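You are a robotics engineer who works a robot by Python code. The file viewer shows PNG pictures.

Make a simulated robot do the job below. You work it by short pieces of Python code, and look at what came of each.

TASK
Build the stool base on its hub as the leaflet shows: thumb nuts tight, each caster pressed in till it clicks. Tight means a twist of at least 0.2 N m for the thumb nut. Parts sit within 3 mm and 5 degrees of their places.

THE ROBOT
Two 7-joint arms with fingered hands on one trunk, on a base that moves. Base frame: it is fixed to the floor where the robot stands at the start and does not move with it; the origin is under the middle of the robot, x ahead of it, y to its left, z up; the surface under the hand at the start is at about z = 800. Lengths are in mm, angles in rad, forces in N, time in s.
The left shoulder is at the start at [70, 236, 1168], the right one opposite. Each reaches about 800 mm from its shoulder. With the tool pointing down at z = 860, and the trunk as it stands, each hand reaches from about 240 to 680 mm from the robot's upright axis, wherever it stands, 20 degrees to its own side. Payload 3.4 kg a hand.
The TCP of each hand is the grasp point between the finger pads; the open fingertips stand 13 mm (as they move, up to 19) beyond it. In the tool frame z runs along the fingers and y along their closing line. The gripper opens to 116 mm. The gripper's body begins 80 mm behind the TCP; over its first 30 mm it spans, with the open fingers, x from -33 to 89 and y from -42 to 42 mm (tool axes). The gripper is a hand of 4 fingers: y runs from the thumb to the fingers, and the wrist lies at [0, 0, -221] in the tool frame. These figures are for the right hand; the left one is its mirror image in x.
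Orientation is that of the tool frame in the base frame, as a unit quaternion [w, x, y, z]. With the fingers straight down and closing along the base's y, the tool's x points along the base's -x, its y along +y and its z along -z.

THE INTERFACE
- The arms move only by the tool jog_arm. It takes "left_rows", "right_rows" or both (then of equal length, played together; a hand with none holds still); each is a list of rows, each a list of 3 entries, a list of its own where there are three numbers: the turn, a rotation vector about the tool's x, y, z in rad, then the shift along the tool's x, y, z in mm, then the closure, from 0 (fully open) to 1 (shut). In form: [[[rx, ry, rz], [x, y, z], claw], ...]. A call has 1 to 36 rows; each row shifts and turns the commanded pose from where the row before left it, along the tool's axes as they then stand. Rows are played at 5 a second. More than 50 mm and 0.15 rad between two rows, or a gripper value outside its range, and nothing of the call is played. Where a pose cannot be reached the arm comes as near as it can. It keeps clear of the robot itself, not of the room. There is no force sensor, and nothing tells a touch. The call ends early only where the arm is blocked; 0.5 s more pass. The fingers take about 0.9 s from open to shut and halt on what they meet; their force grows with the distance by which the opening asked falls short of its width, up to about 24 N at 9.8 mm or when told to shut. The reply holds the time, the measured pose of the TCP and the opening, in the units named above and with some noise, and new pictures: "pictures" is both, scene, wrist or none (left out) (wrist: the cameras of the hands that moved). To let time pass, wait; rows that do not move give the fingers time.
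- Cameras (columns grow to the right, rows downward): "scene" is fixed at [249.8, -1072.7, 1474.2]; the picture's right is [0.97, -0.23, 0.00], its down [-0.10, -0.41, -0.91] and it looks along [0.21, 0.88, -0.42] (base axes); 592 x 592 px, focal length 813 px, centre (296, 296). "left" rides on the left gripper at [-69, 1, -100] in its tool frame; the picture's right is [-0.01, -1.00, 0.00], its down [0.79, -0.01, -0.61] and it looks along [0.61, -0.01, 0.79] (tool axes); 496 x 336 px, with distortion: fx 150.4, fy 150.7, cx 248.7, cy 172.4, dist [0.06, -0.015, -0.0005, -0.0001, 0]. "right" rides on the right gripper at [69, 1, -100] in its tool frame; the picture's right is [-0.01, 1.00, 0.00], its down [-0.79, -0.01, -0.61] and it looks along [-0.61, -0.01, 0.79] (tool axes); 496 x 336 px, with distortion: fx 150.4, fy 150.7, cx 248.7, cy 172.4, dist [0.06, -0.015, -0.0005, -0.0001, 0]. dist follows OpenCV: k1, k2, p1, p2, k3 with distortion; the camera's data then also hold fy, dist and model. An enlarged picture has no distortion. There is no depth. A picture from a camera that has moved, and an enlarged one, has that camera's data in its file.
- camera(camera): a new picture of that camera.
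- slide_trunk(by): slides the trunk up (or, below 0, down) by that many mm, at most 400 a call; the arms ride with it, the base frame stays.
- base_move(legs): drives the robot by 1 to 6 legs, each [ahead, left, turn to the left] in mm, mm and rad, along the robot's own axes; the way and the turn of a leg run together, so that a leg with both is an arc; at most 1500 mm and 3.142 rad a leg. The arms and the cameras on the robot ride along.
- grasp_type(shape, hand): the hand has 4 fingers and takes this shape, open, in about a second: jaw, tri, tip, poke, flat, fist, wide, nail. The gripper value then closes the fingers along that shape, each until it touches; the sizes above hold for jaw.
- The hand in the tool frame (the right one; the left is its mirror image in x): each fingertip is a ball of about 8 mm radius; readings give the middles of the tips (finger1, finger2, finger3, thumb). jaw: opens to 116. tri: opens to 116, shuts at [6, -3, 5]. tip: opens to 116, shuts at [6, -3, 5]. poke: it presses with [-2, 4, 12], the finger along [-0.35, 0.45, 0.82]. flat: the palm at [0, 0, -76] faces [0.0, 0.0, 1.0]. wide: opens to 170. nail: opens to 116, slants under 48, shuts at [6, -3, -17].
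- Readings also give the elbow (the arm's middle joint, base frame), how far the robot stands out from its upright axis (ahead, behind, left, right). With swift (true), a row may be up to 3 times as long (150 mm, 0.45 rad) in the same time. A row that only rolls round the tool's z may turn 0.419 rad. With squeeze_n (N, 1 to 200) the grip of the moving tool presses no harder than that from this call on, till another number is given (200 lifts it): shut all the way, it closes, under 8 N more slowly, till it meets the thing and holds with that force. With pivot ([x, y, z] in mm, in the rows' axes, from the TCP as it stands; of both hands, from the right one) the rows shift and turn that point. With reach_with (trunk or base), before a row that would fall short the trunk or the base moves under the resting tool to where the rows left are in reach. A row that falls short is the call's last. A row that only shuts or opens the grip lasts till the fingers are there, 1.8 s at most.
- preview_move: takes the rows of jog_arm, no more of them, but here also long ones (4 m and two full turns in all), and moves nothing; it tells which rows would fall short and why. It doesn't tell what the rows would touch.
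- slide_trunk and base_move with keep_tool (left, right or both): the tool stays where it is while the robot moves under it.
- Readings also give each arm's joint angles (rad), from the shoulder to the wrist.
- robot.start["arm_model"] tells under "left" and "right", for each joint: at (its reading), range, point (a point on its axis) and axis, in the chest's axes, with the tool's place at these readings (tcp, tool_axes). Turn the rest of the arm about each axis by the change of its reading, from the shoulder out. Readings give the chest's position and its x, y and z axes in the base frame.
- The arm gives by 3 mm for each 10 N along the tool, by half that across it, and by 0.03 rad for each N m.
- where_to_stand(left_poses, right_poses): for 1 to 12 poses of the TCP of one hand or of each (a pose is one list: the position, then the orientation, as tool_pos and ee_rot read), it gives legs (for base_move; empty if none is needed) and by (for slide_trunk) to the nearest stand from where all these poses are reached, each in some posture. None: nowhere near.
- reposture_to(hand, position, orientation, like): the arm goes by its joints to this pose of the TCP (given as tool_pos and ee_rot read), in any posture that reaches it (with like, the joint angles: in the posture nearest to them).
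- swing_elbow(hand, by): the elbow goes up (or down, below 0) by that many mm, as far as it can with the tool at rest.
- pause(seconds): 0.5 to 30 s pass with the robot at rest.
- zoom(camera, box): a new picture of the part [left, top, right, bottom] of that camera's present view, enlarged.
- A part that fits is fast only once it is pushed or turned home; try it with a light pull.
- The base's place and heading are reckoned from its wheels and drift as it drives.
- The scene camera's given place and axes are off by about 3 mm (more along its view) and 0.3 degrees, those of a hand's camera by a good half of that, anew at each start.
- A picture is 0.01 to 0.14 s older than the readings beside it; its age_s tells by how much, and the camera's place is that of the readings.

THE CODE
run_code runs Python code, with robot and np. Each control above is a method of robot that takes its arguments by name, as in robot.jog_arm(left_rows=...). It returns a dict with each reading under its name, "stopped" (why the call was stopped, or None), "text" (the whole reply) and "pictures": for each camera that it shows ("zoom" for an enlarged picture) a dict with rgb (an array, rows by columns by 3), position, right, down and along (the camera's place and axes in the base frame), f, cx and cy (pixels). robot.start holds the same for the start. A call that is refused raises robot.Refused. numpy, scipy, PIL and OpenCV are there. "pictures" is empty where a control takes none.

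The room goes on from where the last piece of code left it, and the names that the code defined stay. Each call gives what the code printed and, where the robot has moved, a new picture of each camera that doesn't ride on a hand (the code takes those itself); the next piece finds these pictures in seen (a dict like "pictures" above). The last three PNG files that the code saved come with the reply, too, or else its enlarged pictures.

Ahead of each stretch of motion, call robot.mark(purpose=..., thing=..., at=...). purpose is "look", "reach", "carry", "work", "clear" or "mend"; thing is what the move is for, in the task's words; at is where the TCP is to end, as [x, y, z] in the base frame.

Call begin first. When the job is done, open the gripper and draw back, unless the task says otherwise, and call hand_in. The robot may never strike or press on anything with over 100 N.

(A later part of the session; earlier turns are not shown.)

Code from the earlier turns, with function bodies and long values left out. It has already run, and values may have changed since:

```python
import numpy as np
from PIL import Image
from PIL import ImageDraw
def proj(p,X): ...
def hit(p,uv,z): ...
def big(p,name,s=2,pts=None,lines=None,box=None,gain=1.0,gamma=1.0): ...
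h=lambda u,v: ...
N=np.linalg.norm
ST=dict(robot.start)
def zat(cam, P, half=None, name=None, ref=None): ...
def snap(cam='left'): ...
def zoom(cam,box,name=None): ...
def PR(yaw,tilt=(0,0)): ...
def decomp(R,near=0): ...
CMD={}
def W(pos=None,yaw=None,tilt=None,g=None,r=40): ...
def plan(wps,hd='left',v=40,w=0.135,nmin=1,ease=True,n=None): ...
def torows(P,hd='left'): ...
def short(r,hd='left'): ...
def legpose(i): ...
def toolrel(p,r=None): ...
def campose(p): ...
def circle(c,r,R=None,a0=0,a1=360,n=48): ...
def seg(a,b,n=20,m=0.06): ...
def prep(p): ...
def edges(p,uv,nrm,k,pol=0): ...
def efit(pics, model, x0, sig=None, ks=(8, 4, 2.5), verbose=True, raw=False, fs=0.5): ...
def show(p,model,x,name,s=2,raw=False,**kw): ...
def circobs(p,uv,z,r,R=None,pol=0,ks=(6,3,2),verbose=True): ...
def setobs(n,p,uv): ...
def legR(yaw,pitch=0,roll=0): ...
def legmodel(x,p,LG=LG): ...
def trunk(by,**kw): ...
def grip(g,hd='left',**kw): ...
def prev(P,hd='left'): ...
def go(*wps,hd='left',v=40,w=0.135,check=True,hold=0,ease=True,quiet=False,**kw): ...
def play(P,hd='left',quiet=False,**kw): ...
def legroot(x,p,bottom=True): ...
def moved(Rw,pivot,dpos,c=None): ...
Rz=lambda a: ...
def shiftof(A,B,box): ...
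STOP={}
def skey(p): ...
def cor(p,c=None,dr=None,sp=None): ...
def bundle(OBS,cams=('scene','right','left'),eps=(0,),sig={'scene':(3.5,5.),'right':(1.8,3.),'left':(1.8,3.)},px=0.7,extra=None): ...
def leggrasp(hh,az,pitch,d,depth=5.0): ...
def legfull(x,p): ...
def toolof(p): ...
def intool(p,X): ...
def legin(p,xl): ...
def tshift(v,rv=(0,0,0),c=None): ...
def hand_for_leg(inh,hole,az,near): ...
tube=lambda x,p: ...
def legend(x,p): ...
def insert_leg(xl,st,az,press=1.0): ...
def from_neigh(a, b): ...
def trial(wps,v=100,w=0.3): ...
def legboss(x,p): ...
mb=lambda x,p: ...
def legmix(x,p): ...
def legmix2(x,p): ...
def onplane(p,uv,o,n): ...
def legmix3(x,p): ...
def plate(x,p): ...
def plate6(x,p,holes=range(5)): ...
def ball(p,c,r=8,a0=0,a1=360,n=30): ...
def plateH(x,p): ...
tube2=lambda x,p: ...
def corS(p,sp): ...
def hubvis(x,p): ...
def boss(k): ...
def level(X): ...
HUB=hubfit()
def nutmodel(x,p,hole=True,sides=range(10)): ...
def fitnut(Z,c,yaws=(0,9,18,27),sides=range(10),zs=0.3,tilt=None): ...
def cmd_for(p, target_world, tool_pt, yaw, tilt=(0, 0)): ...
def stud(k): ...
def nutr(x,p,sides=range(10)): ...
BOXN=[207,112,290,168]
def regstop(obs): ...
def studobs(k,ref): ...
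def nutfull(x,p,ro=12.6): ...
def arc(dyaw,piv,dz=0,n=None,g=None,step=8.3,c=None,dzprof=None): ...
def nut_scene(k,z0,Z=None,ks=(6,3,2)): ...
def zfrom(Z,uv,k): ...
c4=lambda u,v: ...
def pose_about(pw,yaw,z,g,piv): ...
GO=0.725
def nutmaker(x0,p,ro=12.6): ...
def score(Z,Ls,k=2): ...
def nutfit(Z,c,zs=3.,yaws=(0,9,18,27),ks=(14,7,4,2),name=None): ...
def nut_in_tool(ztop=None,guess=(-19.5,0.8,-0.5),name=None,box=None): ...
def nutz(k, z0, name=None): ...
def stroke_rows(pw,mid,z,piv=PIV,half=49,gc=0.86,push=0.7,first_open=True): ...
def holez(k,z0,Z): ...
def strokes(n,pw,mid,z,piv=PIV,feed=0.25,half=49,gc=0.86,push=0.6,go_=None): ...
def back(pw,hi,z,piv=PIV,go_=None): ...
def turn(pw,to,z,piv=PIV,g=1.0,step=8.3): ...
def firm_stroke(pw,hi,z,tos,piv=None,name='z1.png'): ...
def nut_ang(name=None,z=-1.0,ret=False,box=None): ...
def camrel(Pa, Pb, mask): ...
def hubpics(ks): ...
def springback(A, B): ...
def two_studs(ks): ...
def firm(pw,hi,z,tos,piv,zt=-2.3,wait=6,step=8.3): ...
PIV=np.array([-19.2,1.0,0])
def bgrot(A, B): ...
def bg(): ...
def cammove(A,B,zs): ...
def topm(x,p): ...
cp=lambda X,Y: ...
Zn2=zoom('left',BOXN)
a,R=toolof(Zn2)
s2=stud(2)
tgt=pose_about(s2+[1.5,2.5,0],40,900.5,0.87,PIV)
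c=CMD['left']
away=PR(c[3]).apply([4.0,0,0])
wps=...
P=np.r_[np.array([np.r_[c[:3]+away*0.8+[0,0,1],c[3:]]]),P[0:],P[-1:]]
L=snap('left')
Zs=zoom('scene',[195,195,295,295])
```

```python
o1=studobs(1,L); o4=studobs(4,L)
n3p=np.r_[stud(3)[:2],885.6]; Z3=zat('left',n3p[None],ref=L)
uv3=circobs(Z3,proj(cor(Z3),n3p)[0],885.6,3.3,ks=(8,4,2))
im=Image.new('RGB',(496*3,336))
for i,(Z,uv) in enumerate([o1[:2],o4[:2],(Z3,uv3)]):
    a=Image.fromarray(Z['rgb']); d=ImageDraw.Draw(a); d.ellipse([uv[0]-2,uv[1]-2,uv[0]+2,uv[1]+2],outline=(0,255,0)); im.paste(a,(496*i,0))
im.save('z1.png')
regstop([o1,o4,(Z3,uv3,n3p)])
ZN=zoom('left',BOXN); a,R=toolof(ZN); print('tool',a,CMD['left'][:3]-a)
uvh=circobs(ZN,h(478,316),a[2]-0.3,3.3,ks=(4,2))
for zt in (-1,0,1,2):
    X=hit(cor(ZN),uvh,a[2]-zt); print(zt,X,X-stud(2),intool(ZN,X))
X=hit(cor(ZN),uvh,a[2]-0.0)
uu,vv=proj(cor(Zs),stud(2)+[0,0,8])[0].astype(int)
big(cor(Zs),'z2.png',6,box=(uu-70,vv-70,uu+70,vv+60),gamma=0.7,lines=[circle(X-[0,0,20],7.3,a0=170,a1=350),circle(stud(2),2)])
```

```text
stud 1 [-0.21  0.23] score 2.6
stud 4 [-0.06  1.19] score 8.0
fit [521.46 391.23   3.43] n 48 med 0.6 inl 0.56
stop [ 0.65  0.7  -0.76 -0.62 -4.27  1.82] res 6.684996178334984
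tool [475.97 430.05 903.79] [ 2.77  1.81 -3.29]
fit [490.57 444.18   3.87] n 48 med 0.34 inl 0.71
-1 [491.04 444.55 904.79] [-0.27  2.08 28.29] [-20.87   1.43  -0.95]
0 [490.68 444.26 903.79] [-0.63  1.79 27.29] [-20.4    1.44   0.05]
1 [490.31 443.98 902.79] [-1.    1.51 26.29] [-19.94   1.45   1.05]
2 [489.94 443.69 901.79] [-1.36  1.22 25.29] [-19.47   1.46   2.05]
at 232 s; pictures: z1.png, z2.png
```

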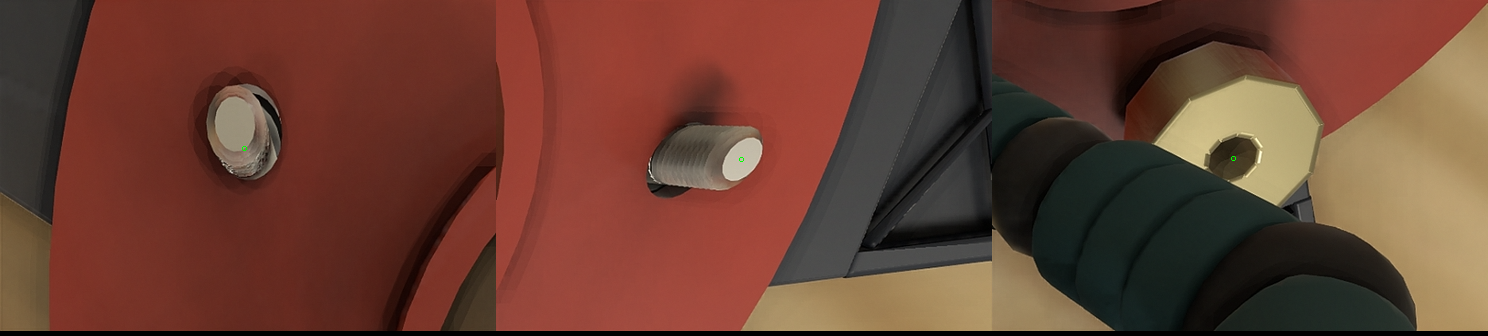

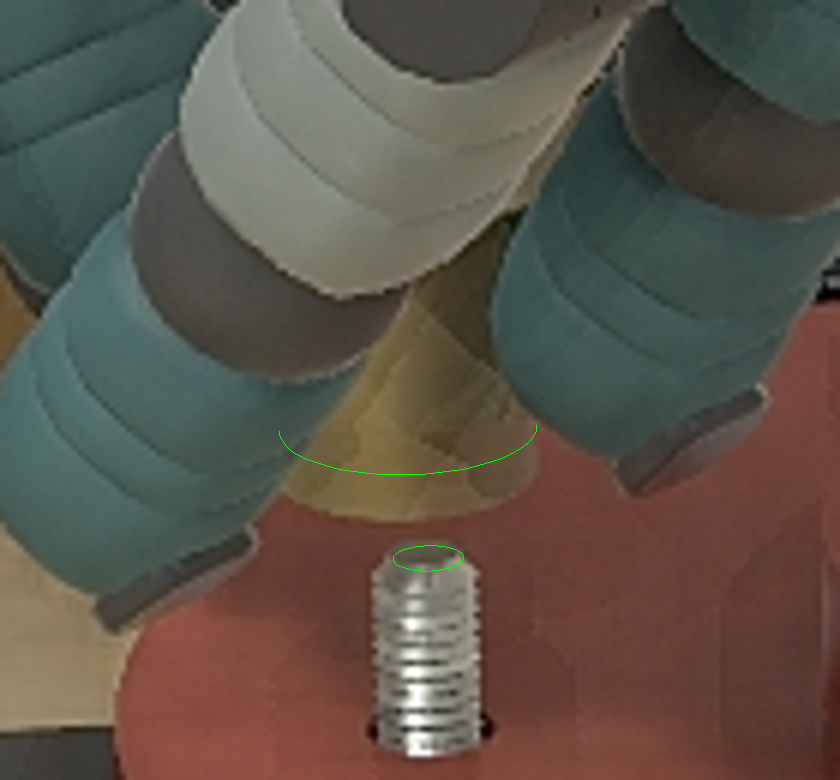

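```python
STOP.pop(skey(L))
uv1=circobs(o1[0],(235,122),876.5,2.0,ks=(3,2)); print(uv1)
regstop([(o1[0],uv1,stud(1)),o4,(Z3,uv3,n3p)])
a,R=toolof(ZN); print('tool',a,CMD['left'][:3]-a)
for zt in (-1,0,1,2):
    X=hit(cor(ZN),uvh,a[2]-zt); print(zt,X,X-stud(2),intool(ZN,X))
def colfit(Zs,X0,a0=200,a1=340):
    m=lambda x,p:[circle(np.r_[X0[:2]+x[0]*np.array([.98,-.19]),x[1]],7.3,a0=a0,a1=a1,n=30)]
    x=efit([Zs],m,[0,X0[2]],sig=[2,3],ks=(7,4,2)); return np.r_[X0[:2]+x[0]*np.array([.98,-.19]),x[1]],m,x
X=hit(cor(ZN),uvh,a[2]-1.0)
Cb,m,x=colfit(Zs,X-[0,0,21],230,345); print(Cb,Cb-stud(2))
big(cor(Zs),'z2.png',6,box=(uu-70,vv-70,uu+70,vv+60),gamma=0.7,lines=m(x,Zs)+[circle(stud(2),2)])
```

```text
fit [532.8  489.99   1.98] n 48 med 0.11 inl 0.98
[234.51 123.85]
stop [ 1.11  0.83  1.49 -0.55  6.79 -6.33] res 0.6081591024814088
tool [476.01 427.78 902.06] [ 2.73  4.08 -1.56]
-1 [490.88 442.49 903.06] [-0.42  0.02 26.56] [-20.87   1.45  -0.95]
0 [490.52 442.2  902.06] [-0.78 -0.27 25.56] [-20.4    1.46   0.05]
1 [490.16 441.9  901.06] [-1.14 -0.57 24.56] [-19.94   1.47   1.05]
2 [489.8  441.61 900.06] [-1.5  -0.86 23.56] [-19.47   1.48   2.04]
fit [ -0.05 881.97] n 32 med 0.09 inl 1.0
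[490.11 441.91 881.97] [-1.19 -0.56  5.47]
at 232 s; pictures: z2.png
```

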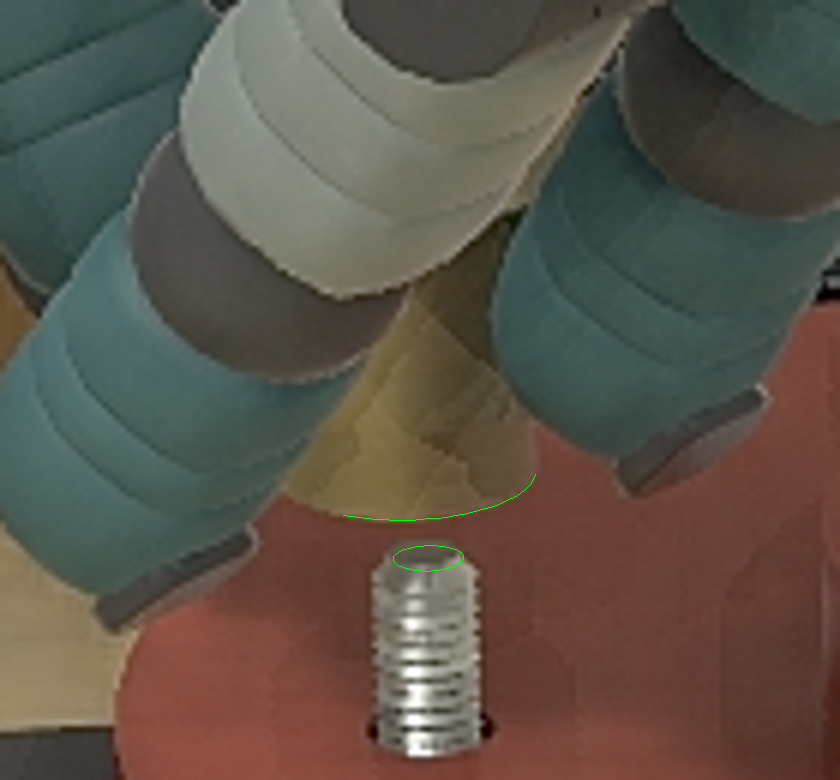

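```python
c=CMD['left'].copy(); p1=c[:3]+[1.0,0.35,-2.0]
P=np.array([np.r_[p1,c[3:]],np.r_[p1-[0,0,3],c[3:]],np.r_[p1-[0,0,7],c[3:]],np.r_[p1-[0,0,10.5],c[3:]],np.r_[p1-[0,0,10.5],c[3:]]])
play(P)
PIVN=np.array([-20.2,1.4,0]); print(nut_ang(name='z1.png',z=0)); print(nut_in_tool())
Zs=zoom('scene',[195,195,295,295]); big(cor(Zs),'z2.png',6,box=(uu-70,vv-70,uu+70,vv+60),gamma=0.7,lines=[circle(stud(2)+[0,0,-7],7.3,a0=170,a1=350)])
```

```text
t 232.8 pos [478.9, 431.6, 889.3] w 16.5 q [0.442, 1.841, -1.627, 1.95, -1.852, 0.407, 0.164] elbow [396.6, 511.6, 1393.0] stopped None
tool [-20.31   1.72   0.  ] world 22.0 rel -0.3 score 7.9 lag 0.24
(array([-19.68,   1.9 ,   2.34]), np.float64(22.1), np.float64(-0.1), 7.2, np.float64(40.24))
at 233 s; pictures: scene, z1.png, z2.png
```

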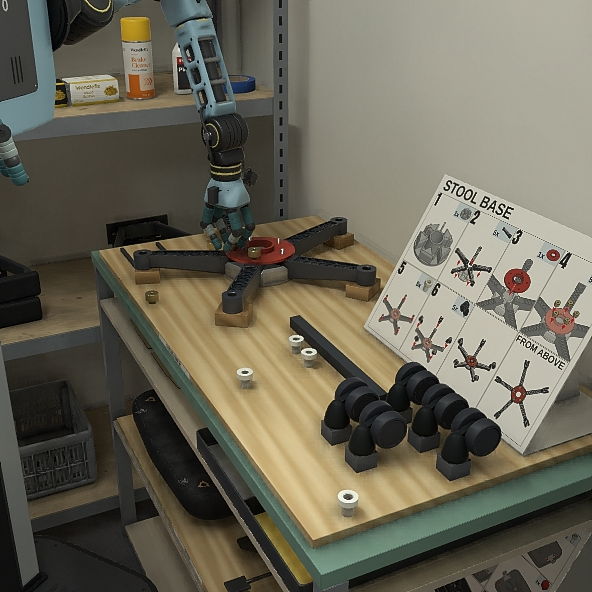

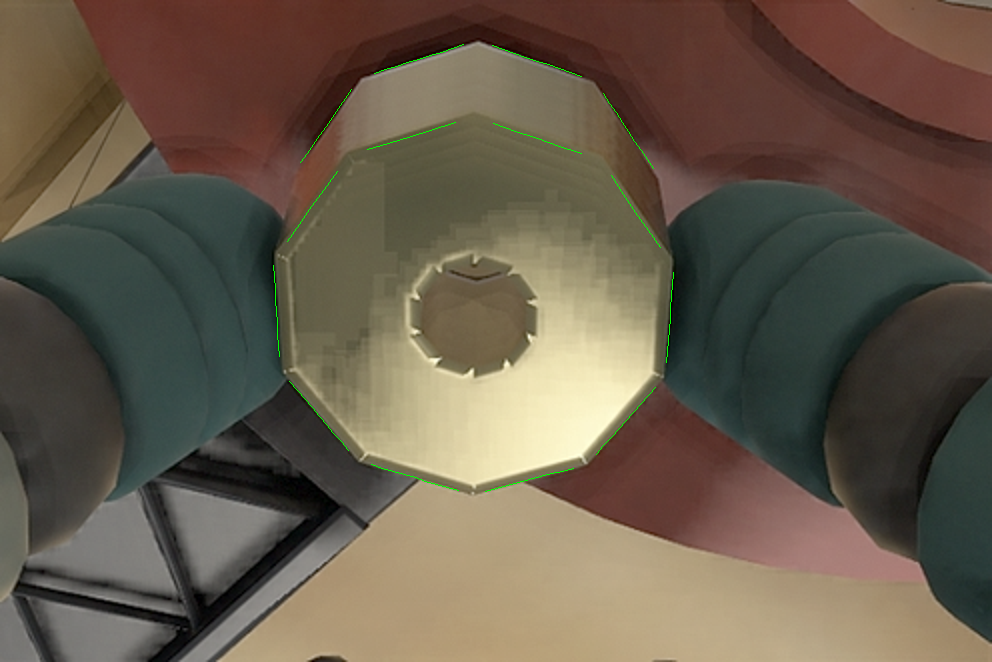

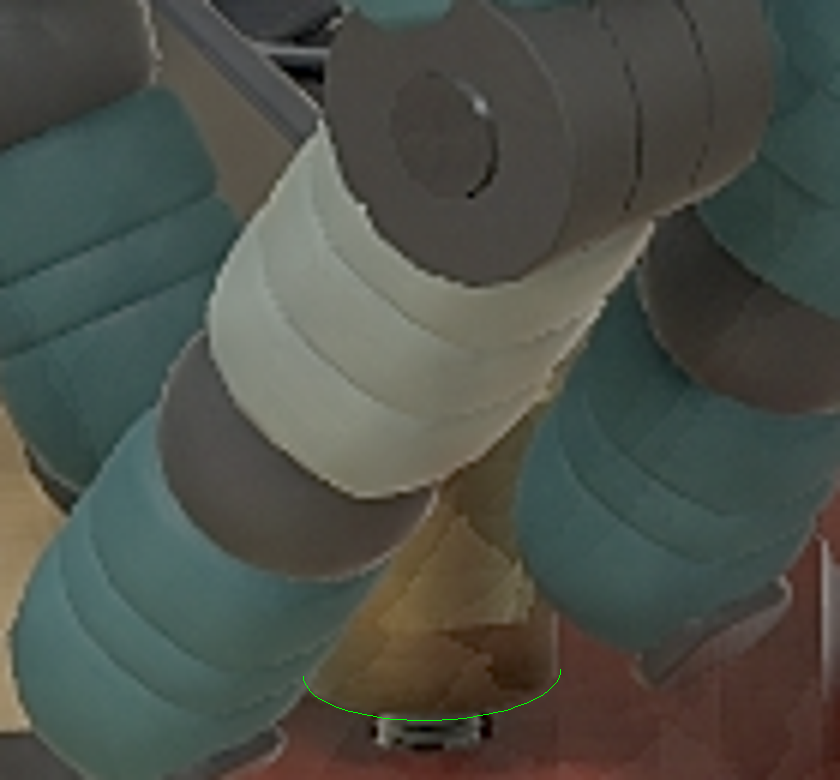

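```python
c=CMD['left'].copy(); pw2=c[:3]+PR(c[3]).apply([-20.3,1.8,0]); print(pw2)
robot.mark(purpose='work',thing='thumb nut',at=[float(c[0]),float(c[1]),883.0])
piv0=np.array([-20.3,1.5,0])
P=[pose_about(pw2,40,887.0,0.87,piv0)]+[pose_about(pw2,40-94*f,886.3,0.87,piv0) for f in (.1,.3,.55,.8,1.)]
play(np.array(P),swift=True)
print(nut_ang(z=-1,name='z1.png'))
Za=nutz(2,889.3); print(holez(2,889.3,Za)); nutz(2,889.3,'z2.png')
```

```text
[494.13 446.64 888.  ]
t 234.5 pos [479.8, 460.0, 887.6] w 15.6 q [0.209, 1.857, -1.503, 1.883, -1.648, 0.276, -1.667] elbow [403.6, 501.7, 1401.8] stopped None
tool [-20.31   1.3   -1.  ] world 15.8 rel 15.7 score 8.8 lag 0.08
[ -0.21 889.25]
at 235 s; pictures: scene, z1.png, z2.png
```

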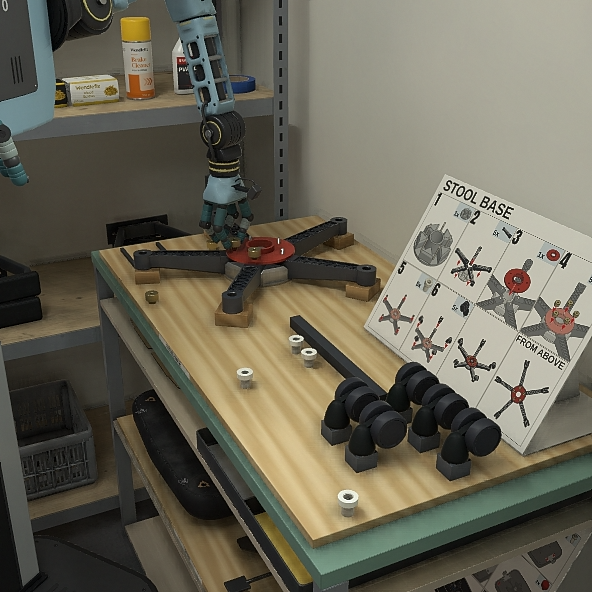

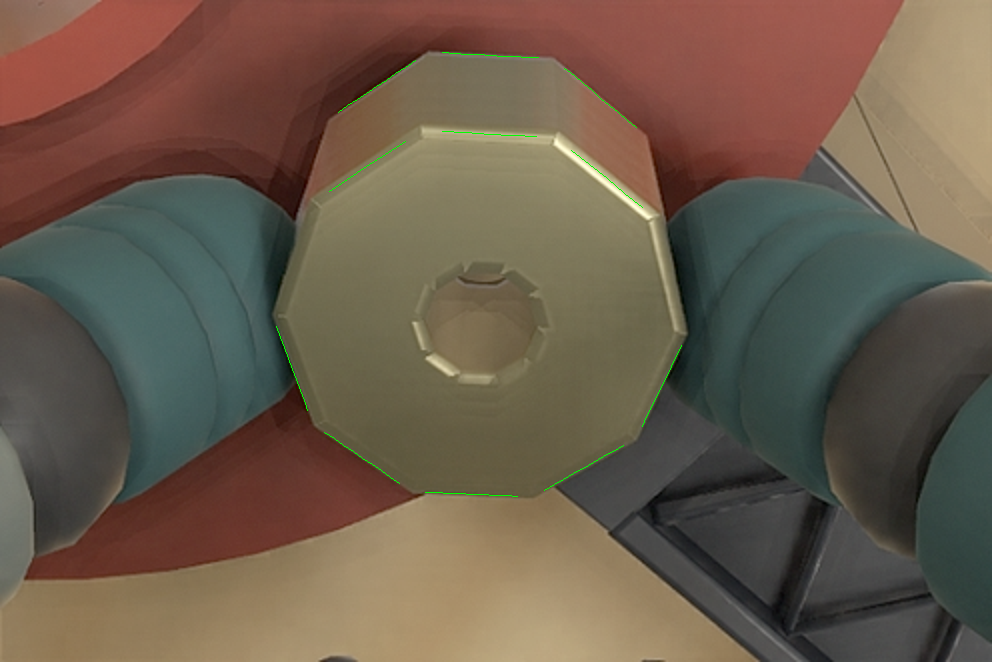

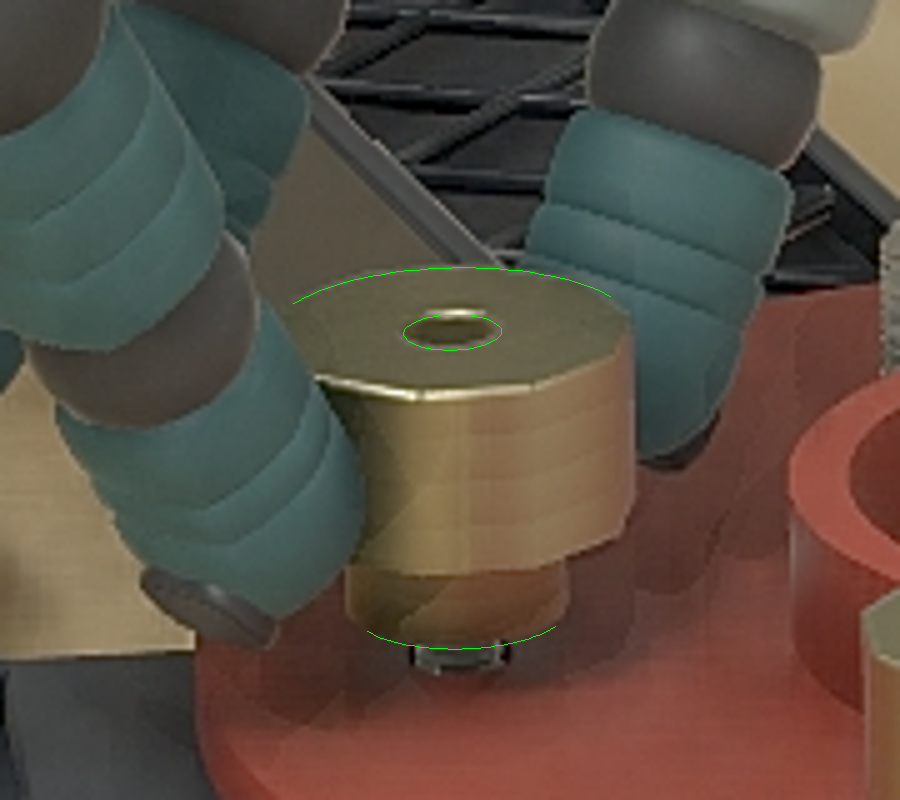

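```python
c=CMD['left']; pwb=c[:3]+PR(c[3]).apply([-20.3,1.3,0]); print(pwb,pw2)
z=strokes(6,pw2,-6,886.6,piv=PIV,half=49)
print(nut_ang(z=-2,name='z1.png'))
Za=nutz(2,888,'z2.png'); print(holez(2,888,Za),z)
```

```text
[493.97 446.52 886.3 ] [494.13 446.64 888.  ]
t 257.6 pos [480.9, 461.0, 884.6] w 21.2 q [0.166, 1.848, -1.466, 1.871, -1.627, 0.267, -1.7] elbow [408.3, 500.8, 1399.2] stopped None took 23.1
tool [-19.38   0.5   -2.  ] world 9.4 rel 10.5 score 8.5 lag -0.11
[ -0.14 887.69] 885.1
at 258 s; pictures: scene, z1.png, z2.png
```

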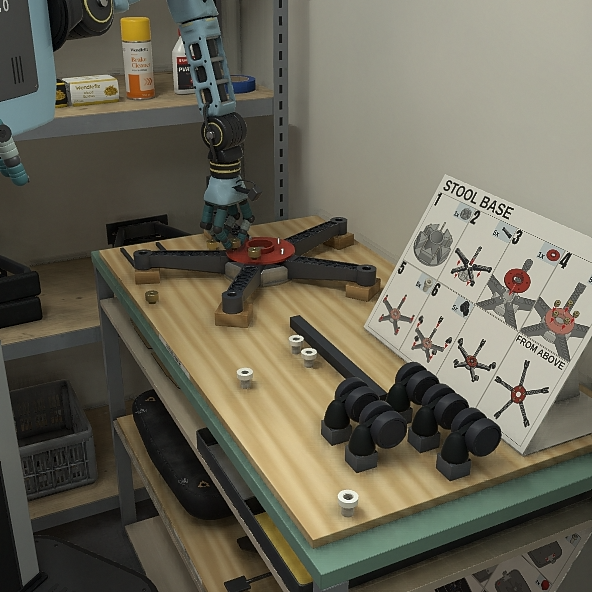

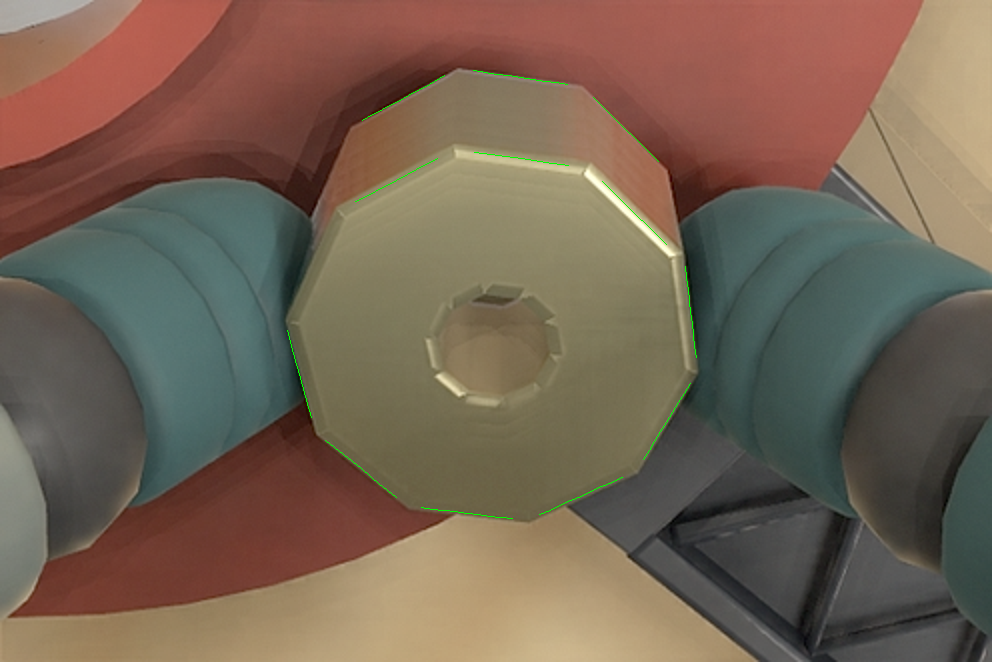

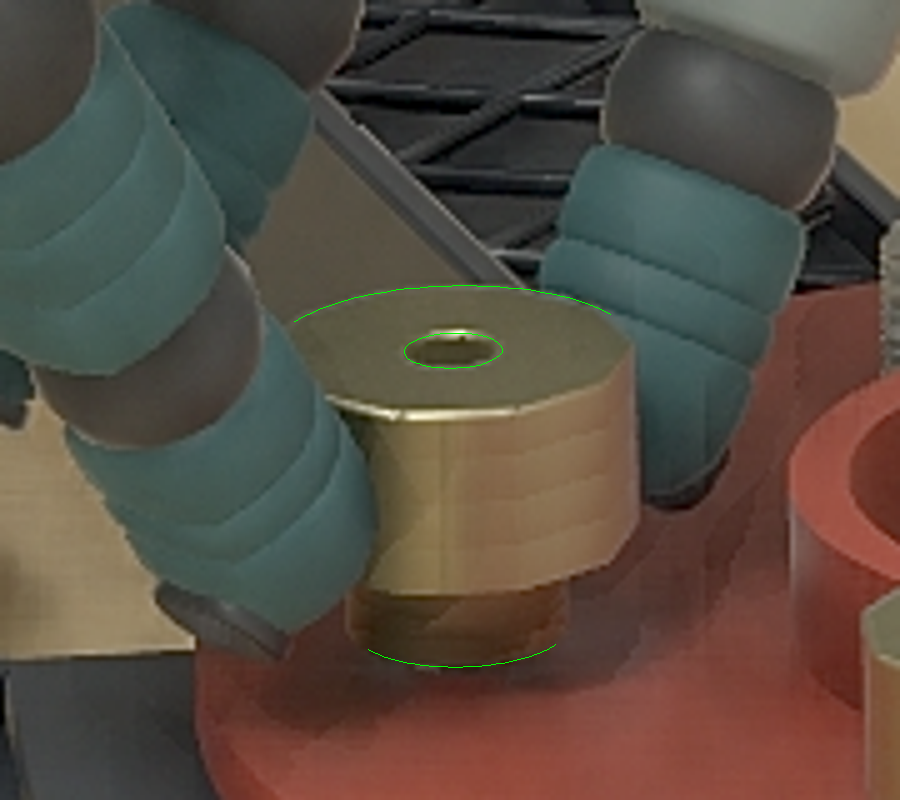

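```python
pw2=pw2+0.5*PR(-55).apply([-0.18,-0.5,0])
z=strokes(6,pw2,-6,885.1,piv=PIV,half=49)
print(nut_ang(z=-2,name='z1.png'))
Za=nutz(2,886.1,'z2.png'); print(holez(2,886.1,Za),z)
```

```text
t 280.4 pos [481.3, 461.2, 883.6] w 18.2 q [0.178, 1.854, -1.48, 1.88, -1.648, 0.262, -1.679] elbow [404.8, 501.1, 1401.0] stopped None took 22.8
tool [-20.8    1.02  -2.  ] world 35.9 rel 0.8 score 9.2 lag 0.05
[ -0.11 886.29] 883.6
at 280 s; pictures: scene, z1.png, z2.png
```

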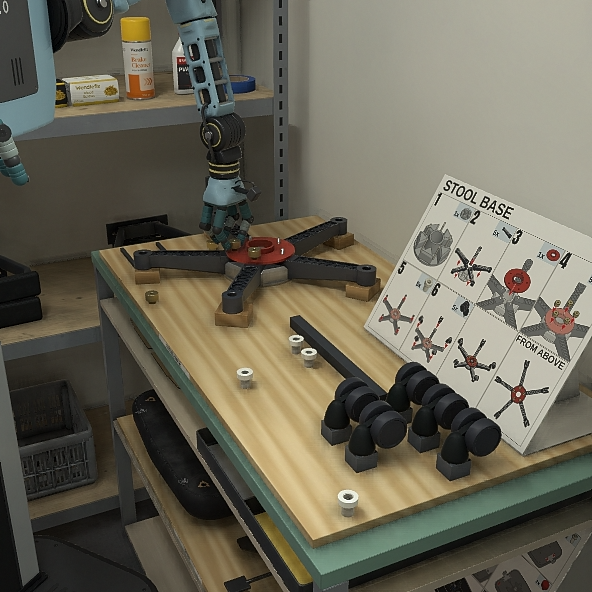

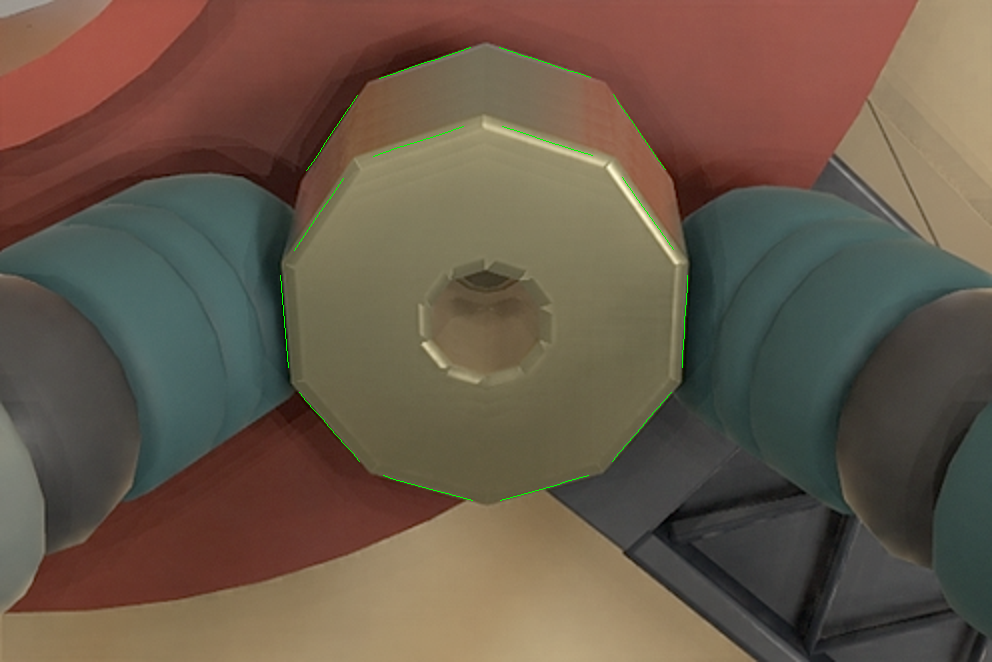

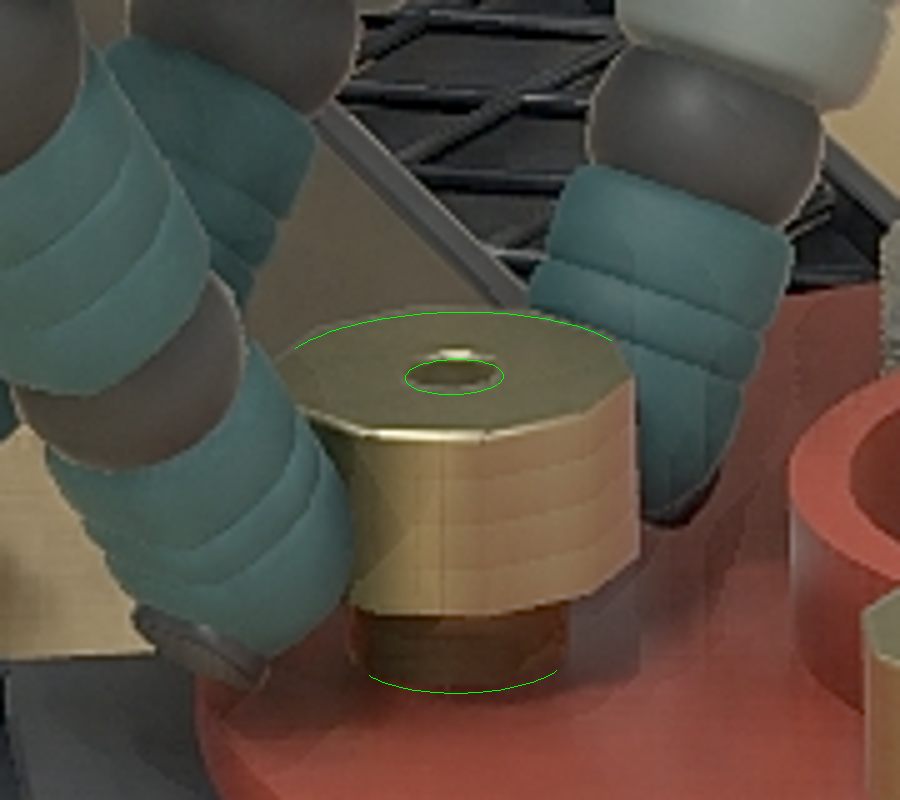

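```python
def nut_meas(z=-2.3,piv=None,box=None,name=None):
    piv=PIVN if piv is None else piv
    Z=zoom('left',box or BOXN); a,R=toolof(Z); psi=decomp(R,CMD['left'][3])[0]; best=None
    for dx in (0,-2.5,2.5,5):
        c=a+R.apply([piv[0]+dx,piv[1],z]); x,sc=nutfit(Z,c,zs=0.003,ks=(14,7,3,2))
        if best is None or sc>best[0]: best=(sc,x)
        if sc>6: break
    sc,x=best
    if name: show(Z,nutmaker(x,Z),x,name,gamma=0.7)
    return intool(Z,x[:3]),x[3]%36,sc,psi-CMD['left'][3]
def firmstroke(pw,hi,lo,z,piv,zt=-2.3,box=None,sub=16.5,wait=8,first=None):
    t,w,sc,lag=nut_meas(zt,piv,box)
    st=(w-90)%36; st=st+36*np.floor((hi+2-st)/36)   # start square to the flats
    c=CMD['left']; n=max(1,int(np.ceil(abs(st-c[3])/24.5)))
    P=([np.r_[c[:6],GO]] if c[6]>GO+0.01 else [])+[pose_about(pw,c[3]+(st-c[3])*f,z,GO,piv) for f in np.linspace(0,1,n+1)[1:]]
    play(np.array(P+[P[-1]]+[pose_about(pw,st,z,1.0,piv)]*wait),swift=True,quiet=True)
    t,w,sc,lag=nut_meas(zt,piv,box); print('start yaw %.1f'%st,t,'w %.1f sc %.1f lag %.2f'%(w,sc,lag)); tot=0; y=st; t0=t
    while y-sub>=lo-3:
        y-=sub; play(np.array(turn(pw,y,z,piv)),quiet=True)
        t,w2,sc,lag=nut_meas(zt,piv,box,name='z1.png'); adv=(w-w2+9)%36-9; tot+=adv; w=w2
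        print('  yaw %.1f'%y,t,'w %.1f adv %.1f sc %.1f lag %.2f'%(w,adv,sc,lag),ST['t'])
        if adv<4 or abs(t[0]-piv[0])>3.2 or sc<4: return tot,False
    return tot,True
PIVN=PIV.copy()
z=strokes(1,pw2,-6,883.5,piv=PIV,half=49)
print(nut_ang(z=-2.3)); print(holez(2,886,nutz(2,886)))
print(firmstroke(pw2,43,-55,882.5,PIV)); print(holez(2,885.8,nutz(2,886)))
```

```text
t 284.8 pos [481.4, 460.9, 883.1] w 18.7 q [0.164, 1.855, -1.468, 1.878, -1.632, 0.26, -1.689] elbow [406.7, 499.1, 1399.5] stopped None took 4.4
tool [-20.44   1.02  -2.3 ] world 14.9 rel 15.7 score 8.8 lag 0.13
[ -0.13 886.  ]
start yaw 32.8 [-20.51   0.02  -2.29] w 14.5 sc 4.7 lag 0.07
  yaw 16.3 [-20.51  -0.22  -2.29] w 35.5 adv 15.0 sc 5.8 lag 0.29 289.9
  yaw -0.2 [-20.8   -0.39  -2.3 ] w 19.1 adv 16.4 sc 7.0 lag 0.21 291.0
  yaw -16.7 [-21.46   0.18  -2.32] w 3.2 adv 16.0 sc 5.9 lag 0.10 292.0
  yaw -33.2 [-21.53   0.25  -2.31] w 23.2 adv 16.0 sc 5.5 lag 0.36 293.0
  yaw -49.7 [-22.06   0.32  -2.3 ] w 6.2 adv 16.9 sc 7.7 lag 0.06 293.9
(np.float64(80.30711633788822), True)
[  0.17 885.94]
at 294 s; pictures: scene, z1.png
```

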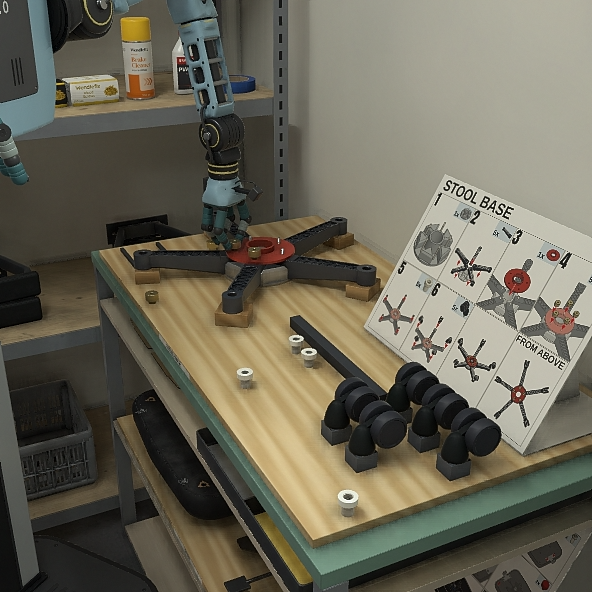

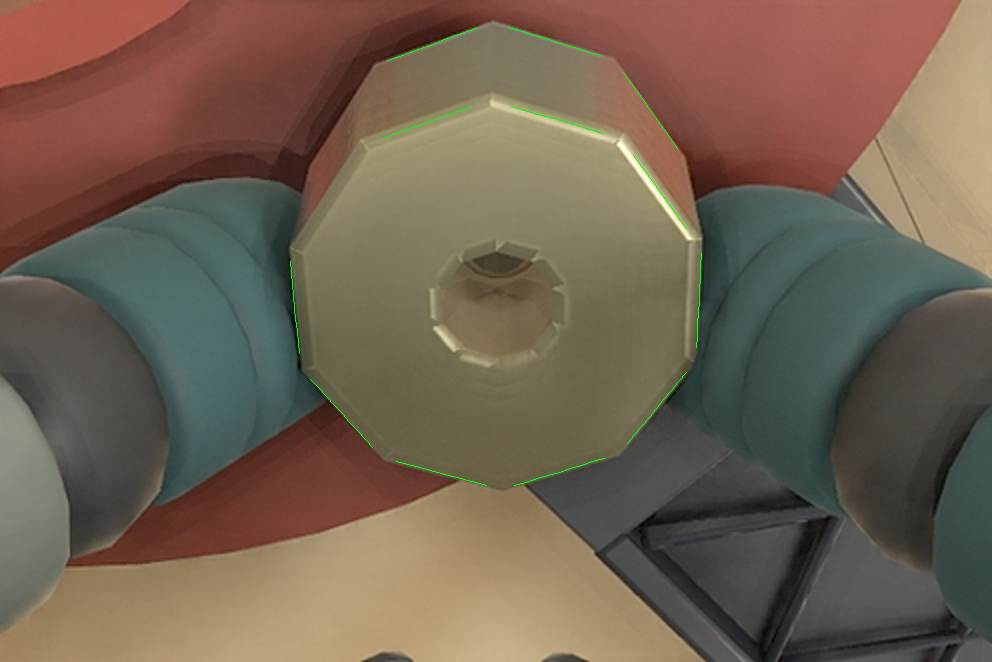

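```python
def firmstroke(pw,hi,lo,z,piv,zt=-2.3,box=None,sub=16.5,wait=8,bias=0.6):
    t,w,sc,lag=nut_meas(zt,piv,box)
    st=(w-90)%36; st=st+36*np.floor((hi+2-st)/36)   # start square to the flats
    c=CMD['left']; n=max(1,int(np.ceil(abs(st-c[3])/24.5)))
    P=([np.r_[c[:6],GO]] if c[6]>GO+0.01 else [])+[pose_about(pw,c[3]+(st-c[3])*f,z,GO,piv) for f in np.linspace(0,1,n+1)[1:]]
    play(np.array(P+[P[-1]]),swift=True,quiet=True)
    t,w,sc,lag=nut_meas(zt,piv,box); e=np.r_[t[:2]-piv[:2]-[bias,0],0]; print('open at %.1f'%st,t,'w %.1f sc %.1f lag %.2f'%(w,sc,lag))
    if sc>4 and N(e)<4: pw[:2]+=PR(st).apply(e)[:2]
    play(np.array([pose_about(pw,st,z,1.0,piv)]*wait),swift=True,quiet=True)
    t,w,sc,lag=nut_meas(zt,piv,box); print('start yaw %.1f'%st,t,'w %.1f sc %.1f lag %.2f'%(w,sc,lag)); tot=0; y=st
    while y-sub>=lo-3:
        y-=sub; play(np.array(turn(pw,y,z,piv)),quiet=True)
        t,w2,sc,lag=nut_meas(zt,piv,box,name='z1.png'); adv=(w-w2+9)%36-9; tot+=adv; w=w2
        print('  yaw %.1f'%y,t,'w %.1f adv %.1f sc %.1f lag %.2f'%(w,adv,sc,lag),ST['t'])
        if adv<4 or abs(t[0]-piv[0])>3.2 or sc<4: return round(tot,1),False
    return round(tot,1),True
print(firmstroke(pw2,43,-55,882.4,PIV),pw2); print(holez(2,885.8,nutz(2,886)))
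```

```text
open at 24.4 [-19.06  -0.48  -2.31] w 6.4 sc 5.4 lag 0.22
start yaw 24.4 [-19.89   1.55  -2.3 ] w 8.1 sc 5.9 lag 0.04
  yaw 7.9 [-20.01   1.58  -2.3 ] w 26.8 adv 17.3 sc 6.9 lag 0.07 299.6
  yaw -8.6 [-20.09   1.59  -2.31] w 10.2 adv 16.6 sc 6.2 lag 0.09 300.7
  yaw -25.1 [-20.19   1.61  -2.31] w 29.2 adv 17.0 sc 5.6 lag 0.12 301.7
  yaw -41.6 [-20.86   1.4   -2.29] w 13.5 adv 15.6 sc 5.5 lag 0.15 302.7
(np.float64(66.5), True) [495.01 445.26 888.  ]
[  0.22 885.79]
at 303 s; pictures: scene, z1.png
```

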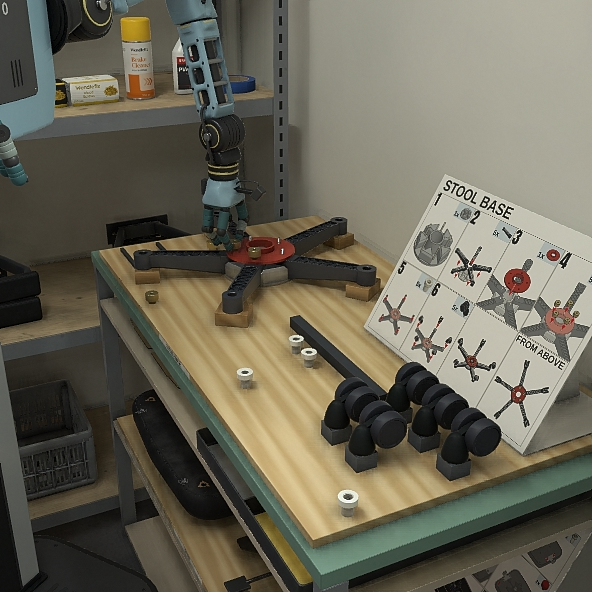

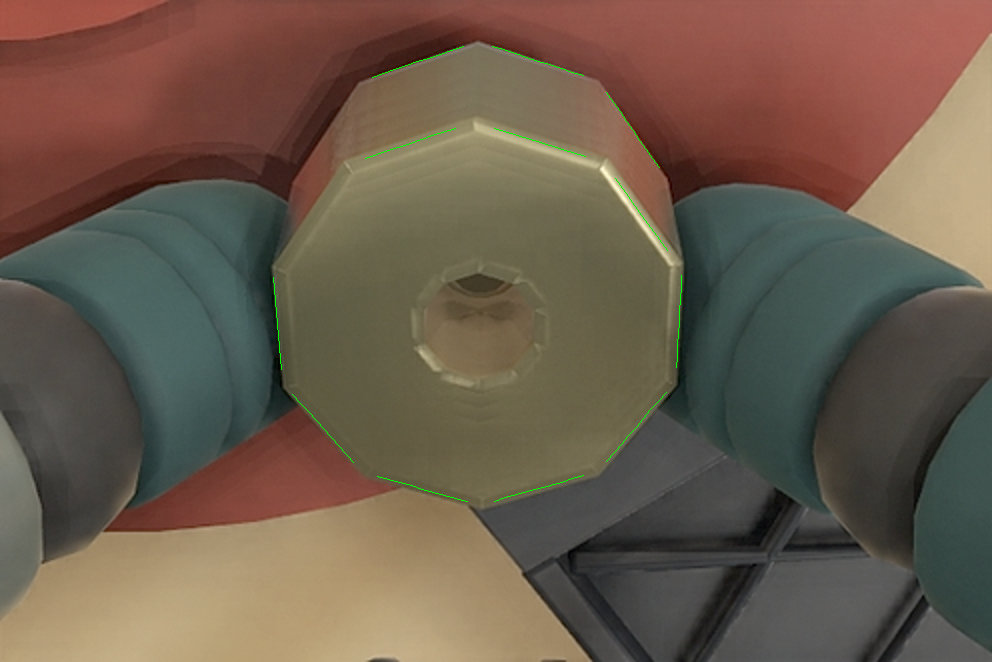

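```python
print(firmstroke(pw2,43,-58,882.3,PIV),pw2); print(holez(2,885.6,nutz(2,886)))
```

```text
open at 31.5 [-19.1    1.29  -2.31] w 13.6 sc 5.7 lag 0.10
start yaw 31.5 [-18.3    1.21  -2.3 ] w 13.5 sc 4.9 lag 0.04
  yaw 15.0 [-17.45   0.76  -2.29] w 6.0 adv 7.5 sc 6.9 lag 0.11 307.9
  yaw -1.5 [-18.22   0.64  -3.43] w 26.2 adv 15.8 sc 8.1 lag 0.10 308.9
  yaw -18.0 [-17.93   0.71  -2.3 ] w 11.6 adv 14.6 sc 4.5 lag 0.08 311.0
  yaw -34.5 [-17.78   0.49  -2.3 ] w 32.1 adv 15.5 sc 5.4 lag -0.13 313.1
  yaw -51.0 [-18.49   0.37  -2.3 ] w 16.9 adv 15.2 sc 5.6 lag -0.15 314.1
(np.float64(68.6), True) [495.29 445.78 888.  ]
[ -0.02 885.99]
at 314 s; pictures: scene, z1.png
```

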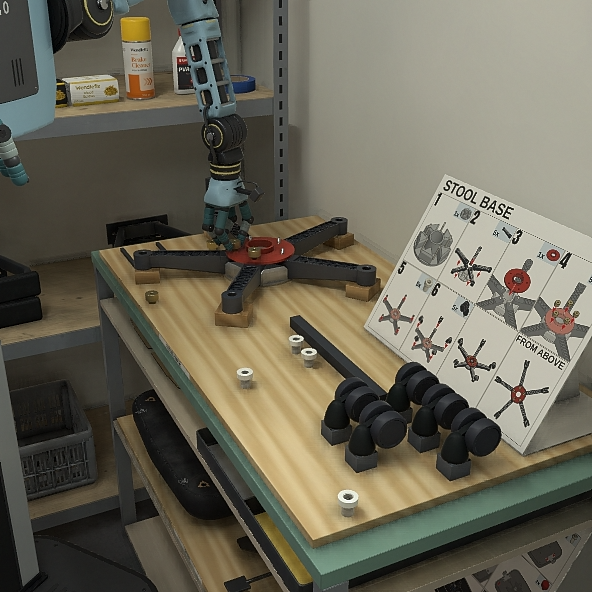

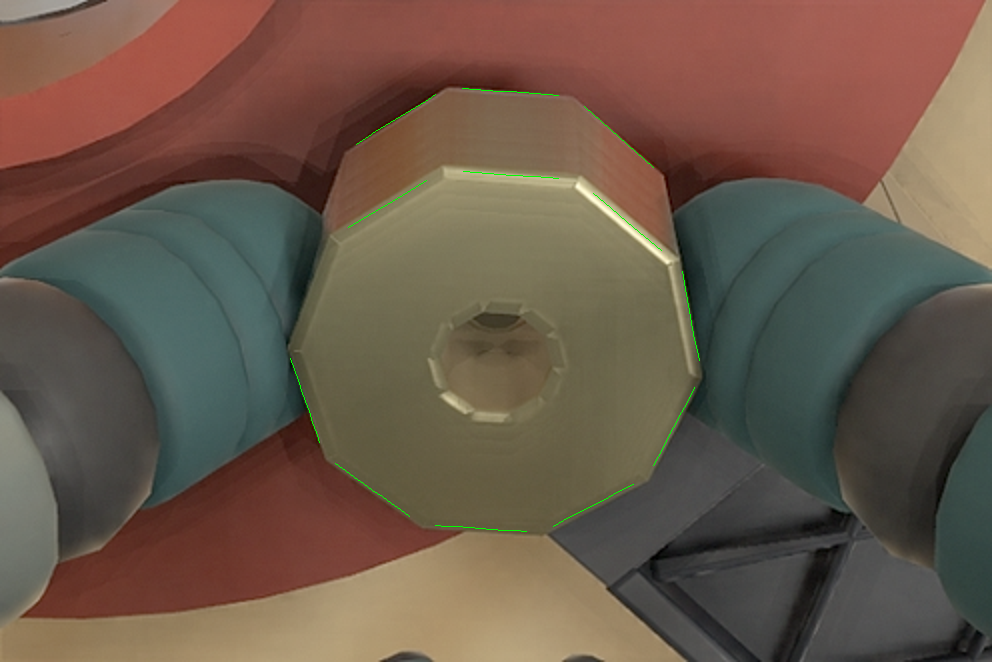

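```python
print(firmstroke(pw2,43,-58,882.3,PIV,wait=10),pw2); print(holez(2,885.6,nutz(2,886)))
```

```text
open at 35.0 [-17.78   1.4   -2.3 ] w 17.1 sc 7.4 lag 0.03
start yaw 35.0 [-19.31   1.26  -2.3 ] w 17.4 sc 5.7 lag -0.04
  yaw 18.5 [-18.25   1.13  -2.3 ] w 11.5 adv 5.9 sc 6.1 lag 0.08 320.1
  yaw 2.0 [-18.25   0.95  -2.3 ] w 33.7 adv 13.8 sc 5.9 lag 0.19 321.0
  yaw -14.5 [-18.67   0.9   -2.31] w 20.7 adv 13.1 sc 6.3 lag 0.26 322.1
  yaw -31.0 [-19.03   0.9   -2.3 ] w 8.7 adv 12.0 sc 7.3 lag 0.25 323.3
  yaw -47.5 [-18.96   0.81  -2.3 ] w 34.8 adv 9.9 sc 8.4 lag 0.27 324.4
(np.float64(54.6), True) [494.39 445.63 888.  ]
[ -0.02 885.58]
at 324 s; pictures: scene, z1.png
```

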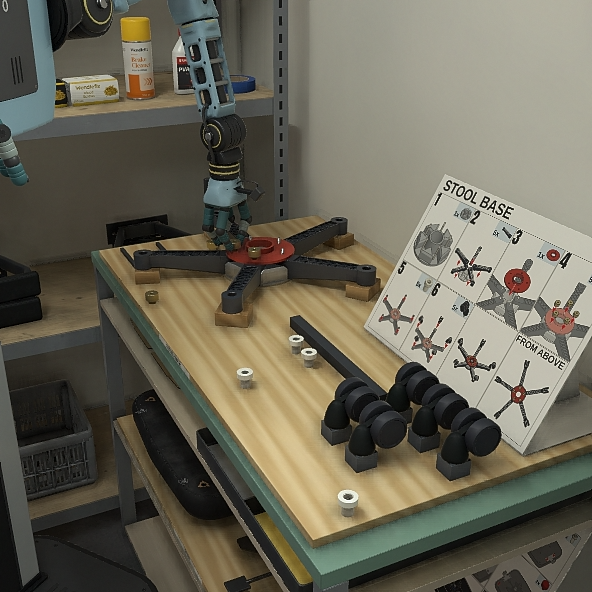

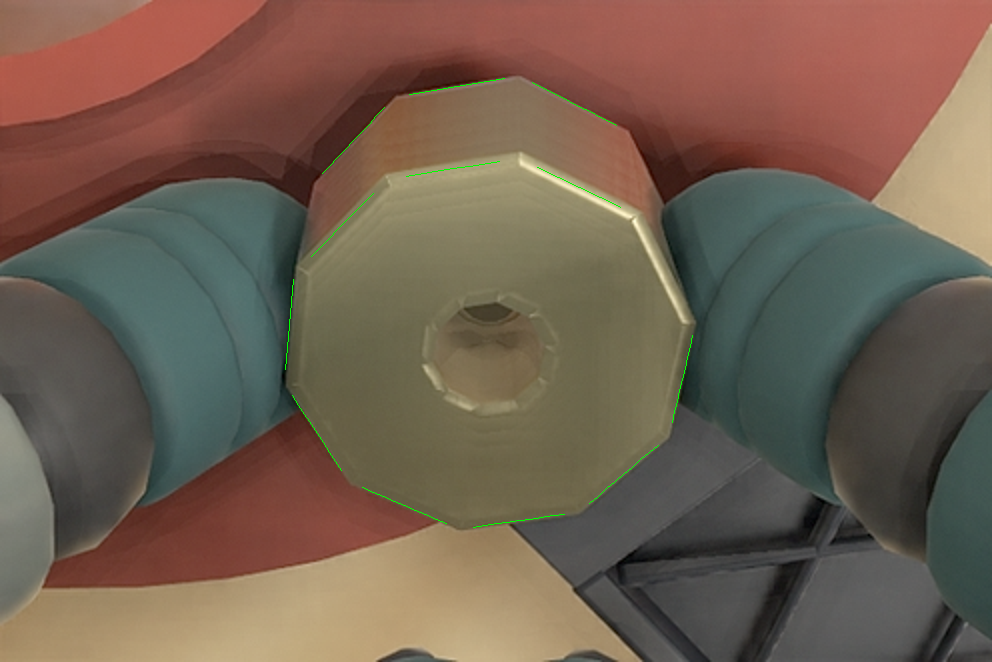

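```python
def firmstroke(pw,hi,lo,z,piv,zt=-2.3,box=None,sub=16.5,wait=10,bias=0.6,stall=2.5):
    t,w,sc,lag=nut_meas(zt,piv,box)
    st=(w-90)%36; st=st+36*np.floor((hi+2-st)/36)   # start square to the flats
    c=CMD['left']; n=max(1,int(np.ceil(abs(st-c[3])/24.5)))
    P=([np.r_[c[:6],GO]] if c[6]>GO+0.01 else [])+[pose_about(pw,c[3]+(st-c[3])*f,z,GO,piv) for f in np.linspace(0,1,n+1)[1:]]
    play(np.array(P+[P[-1]]),swift=True,quiet=True)
    t,w,sc,lag=nut_meas(zt,piv,box); e=np.r_[t[:2]-piv[:2]-[bias,0],0]; print('open at %.1f'%st,t,'w %.1f sc %.1f lag %.2f'%(w,sc,lag))
    if sc>4 and N(e)<4: pw[:2]+=PR(st).apply(e)[:2]
    play(np.array([pose_about(pw,st,z,1.0,piv)]*wait),swift=True,quiet=True)
    t,w,sc,lag=nut_meas(zt,piv,box); print('start yaw %.1f'%st,t,'w %.1f sc %.1f lag %.2f'%(w,sc,lag)); tot=0; y=st; low=0
    while y-sub>=lo-3:
        y-=sub; play(np.array(turn(pw,y,z,piv)),quiet=True)
        t,w2,sc,lag=nut_meas(zt,piv,box,name='z1.png'); adv=(w-w2+9)%36-9; tot+=adv; w=w2
        print('  yaw %.1f'%y,t,'w %.1f adv %.1f sc %.1f lag %.2f'%(w,adv,sc,lag),ST['t'])
        low=low+1 if adv<stall else 0
        if low>=2 or abs(t[0]-piv[0])>3.0 or sc<4: return round(tot,1),False
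    return round(tot,1),True
print(firmstroke(pw2,43,-58,882.2,PIV),pw2); print(holez(2,885.6,nutz(2,886)))
```

```text
open at 16.9 [-18.31   1.45  -2.3 ] w 35.7 sc 5.4 lag 0.13
start yaw 16.9 [-19.05   0.75  -2.3 ] w 35.8 sc 8.4 lag -0.01
  yaw 0.4 [-18.32   0.48  -2.3 ] w 35.6 adv 0.2 sc 8.5 lag 0.17 330.1
  yaw -16.1 [-18.95   0.3   -2.3 ] w 31.5 adv 4.1 sc 7.7 lag 0.52 331.2
  yaw -32.6 [-21.99   0.32  -2.3 ] w 20.7 adv 10.8 sc 7.7 lag -0.01 332.1
  yaw -49.1 [-22.7    1.56  -2.31] w 22.9 adv -2.2 sc 1.7 lag -0.09 333.5
(np.float64(12.9), False) [493.98 445.98 888.  ]
[  0.05 885.67]
at 334 s; pictures: scene, z1.png
```

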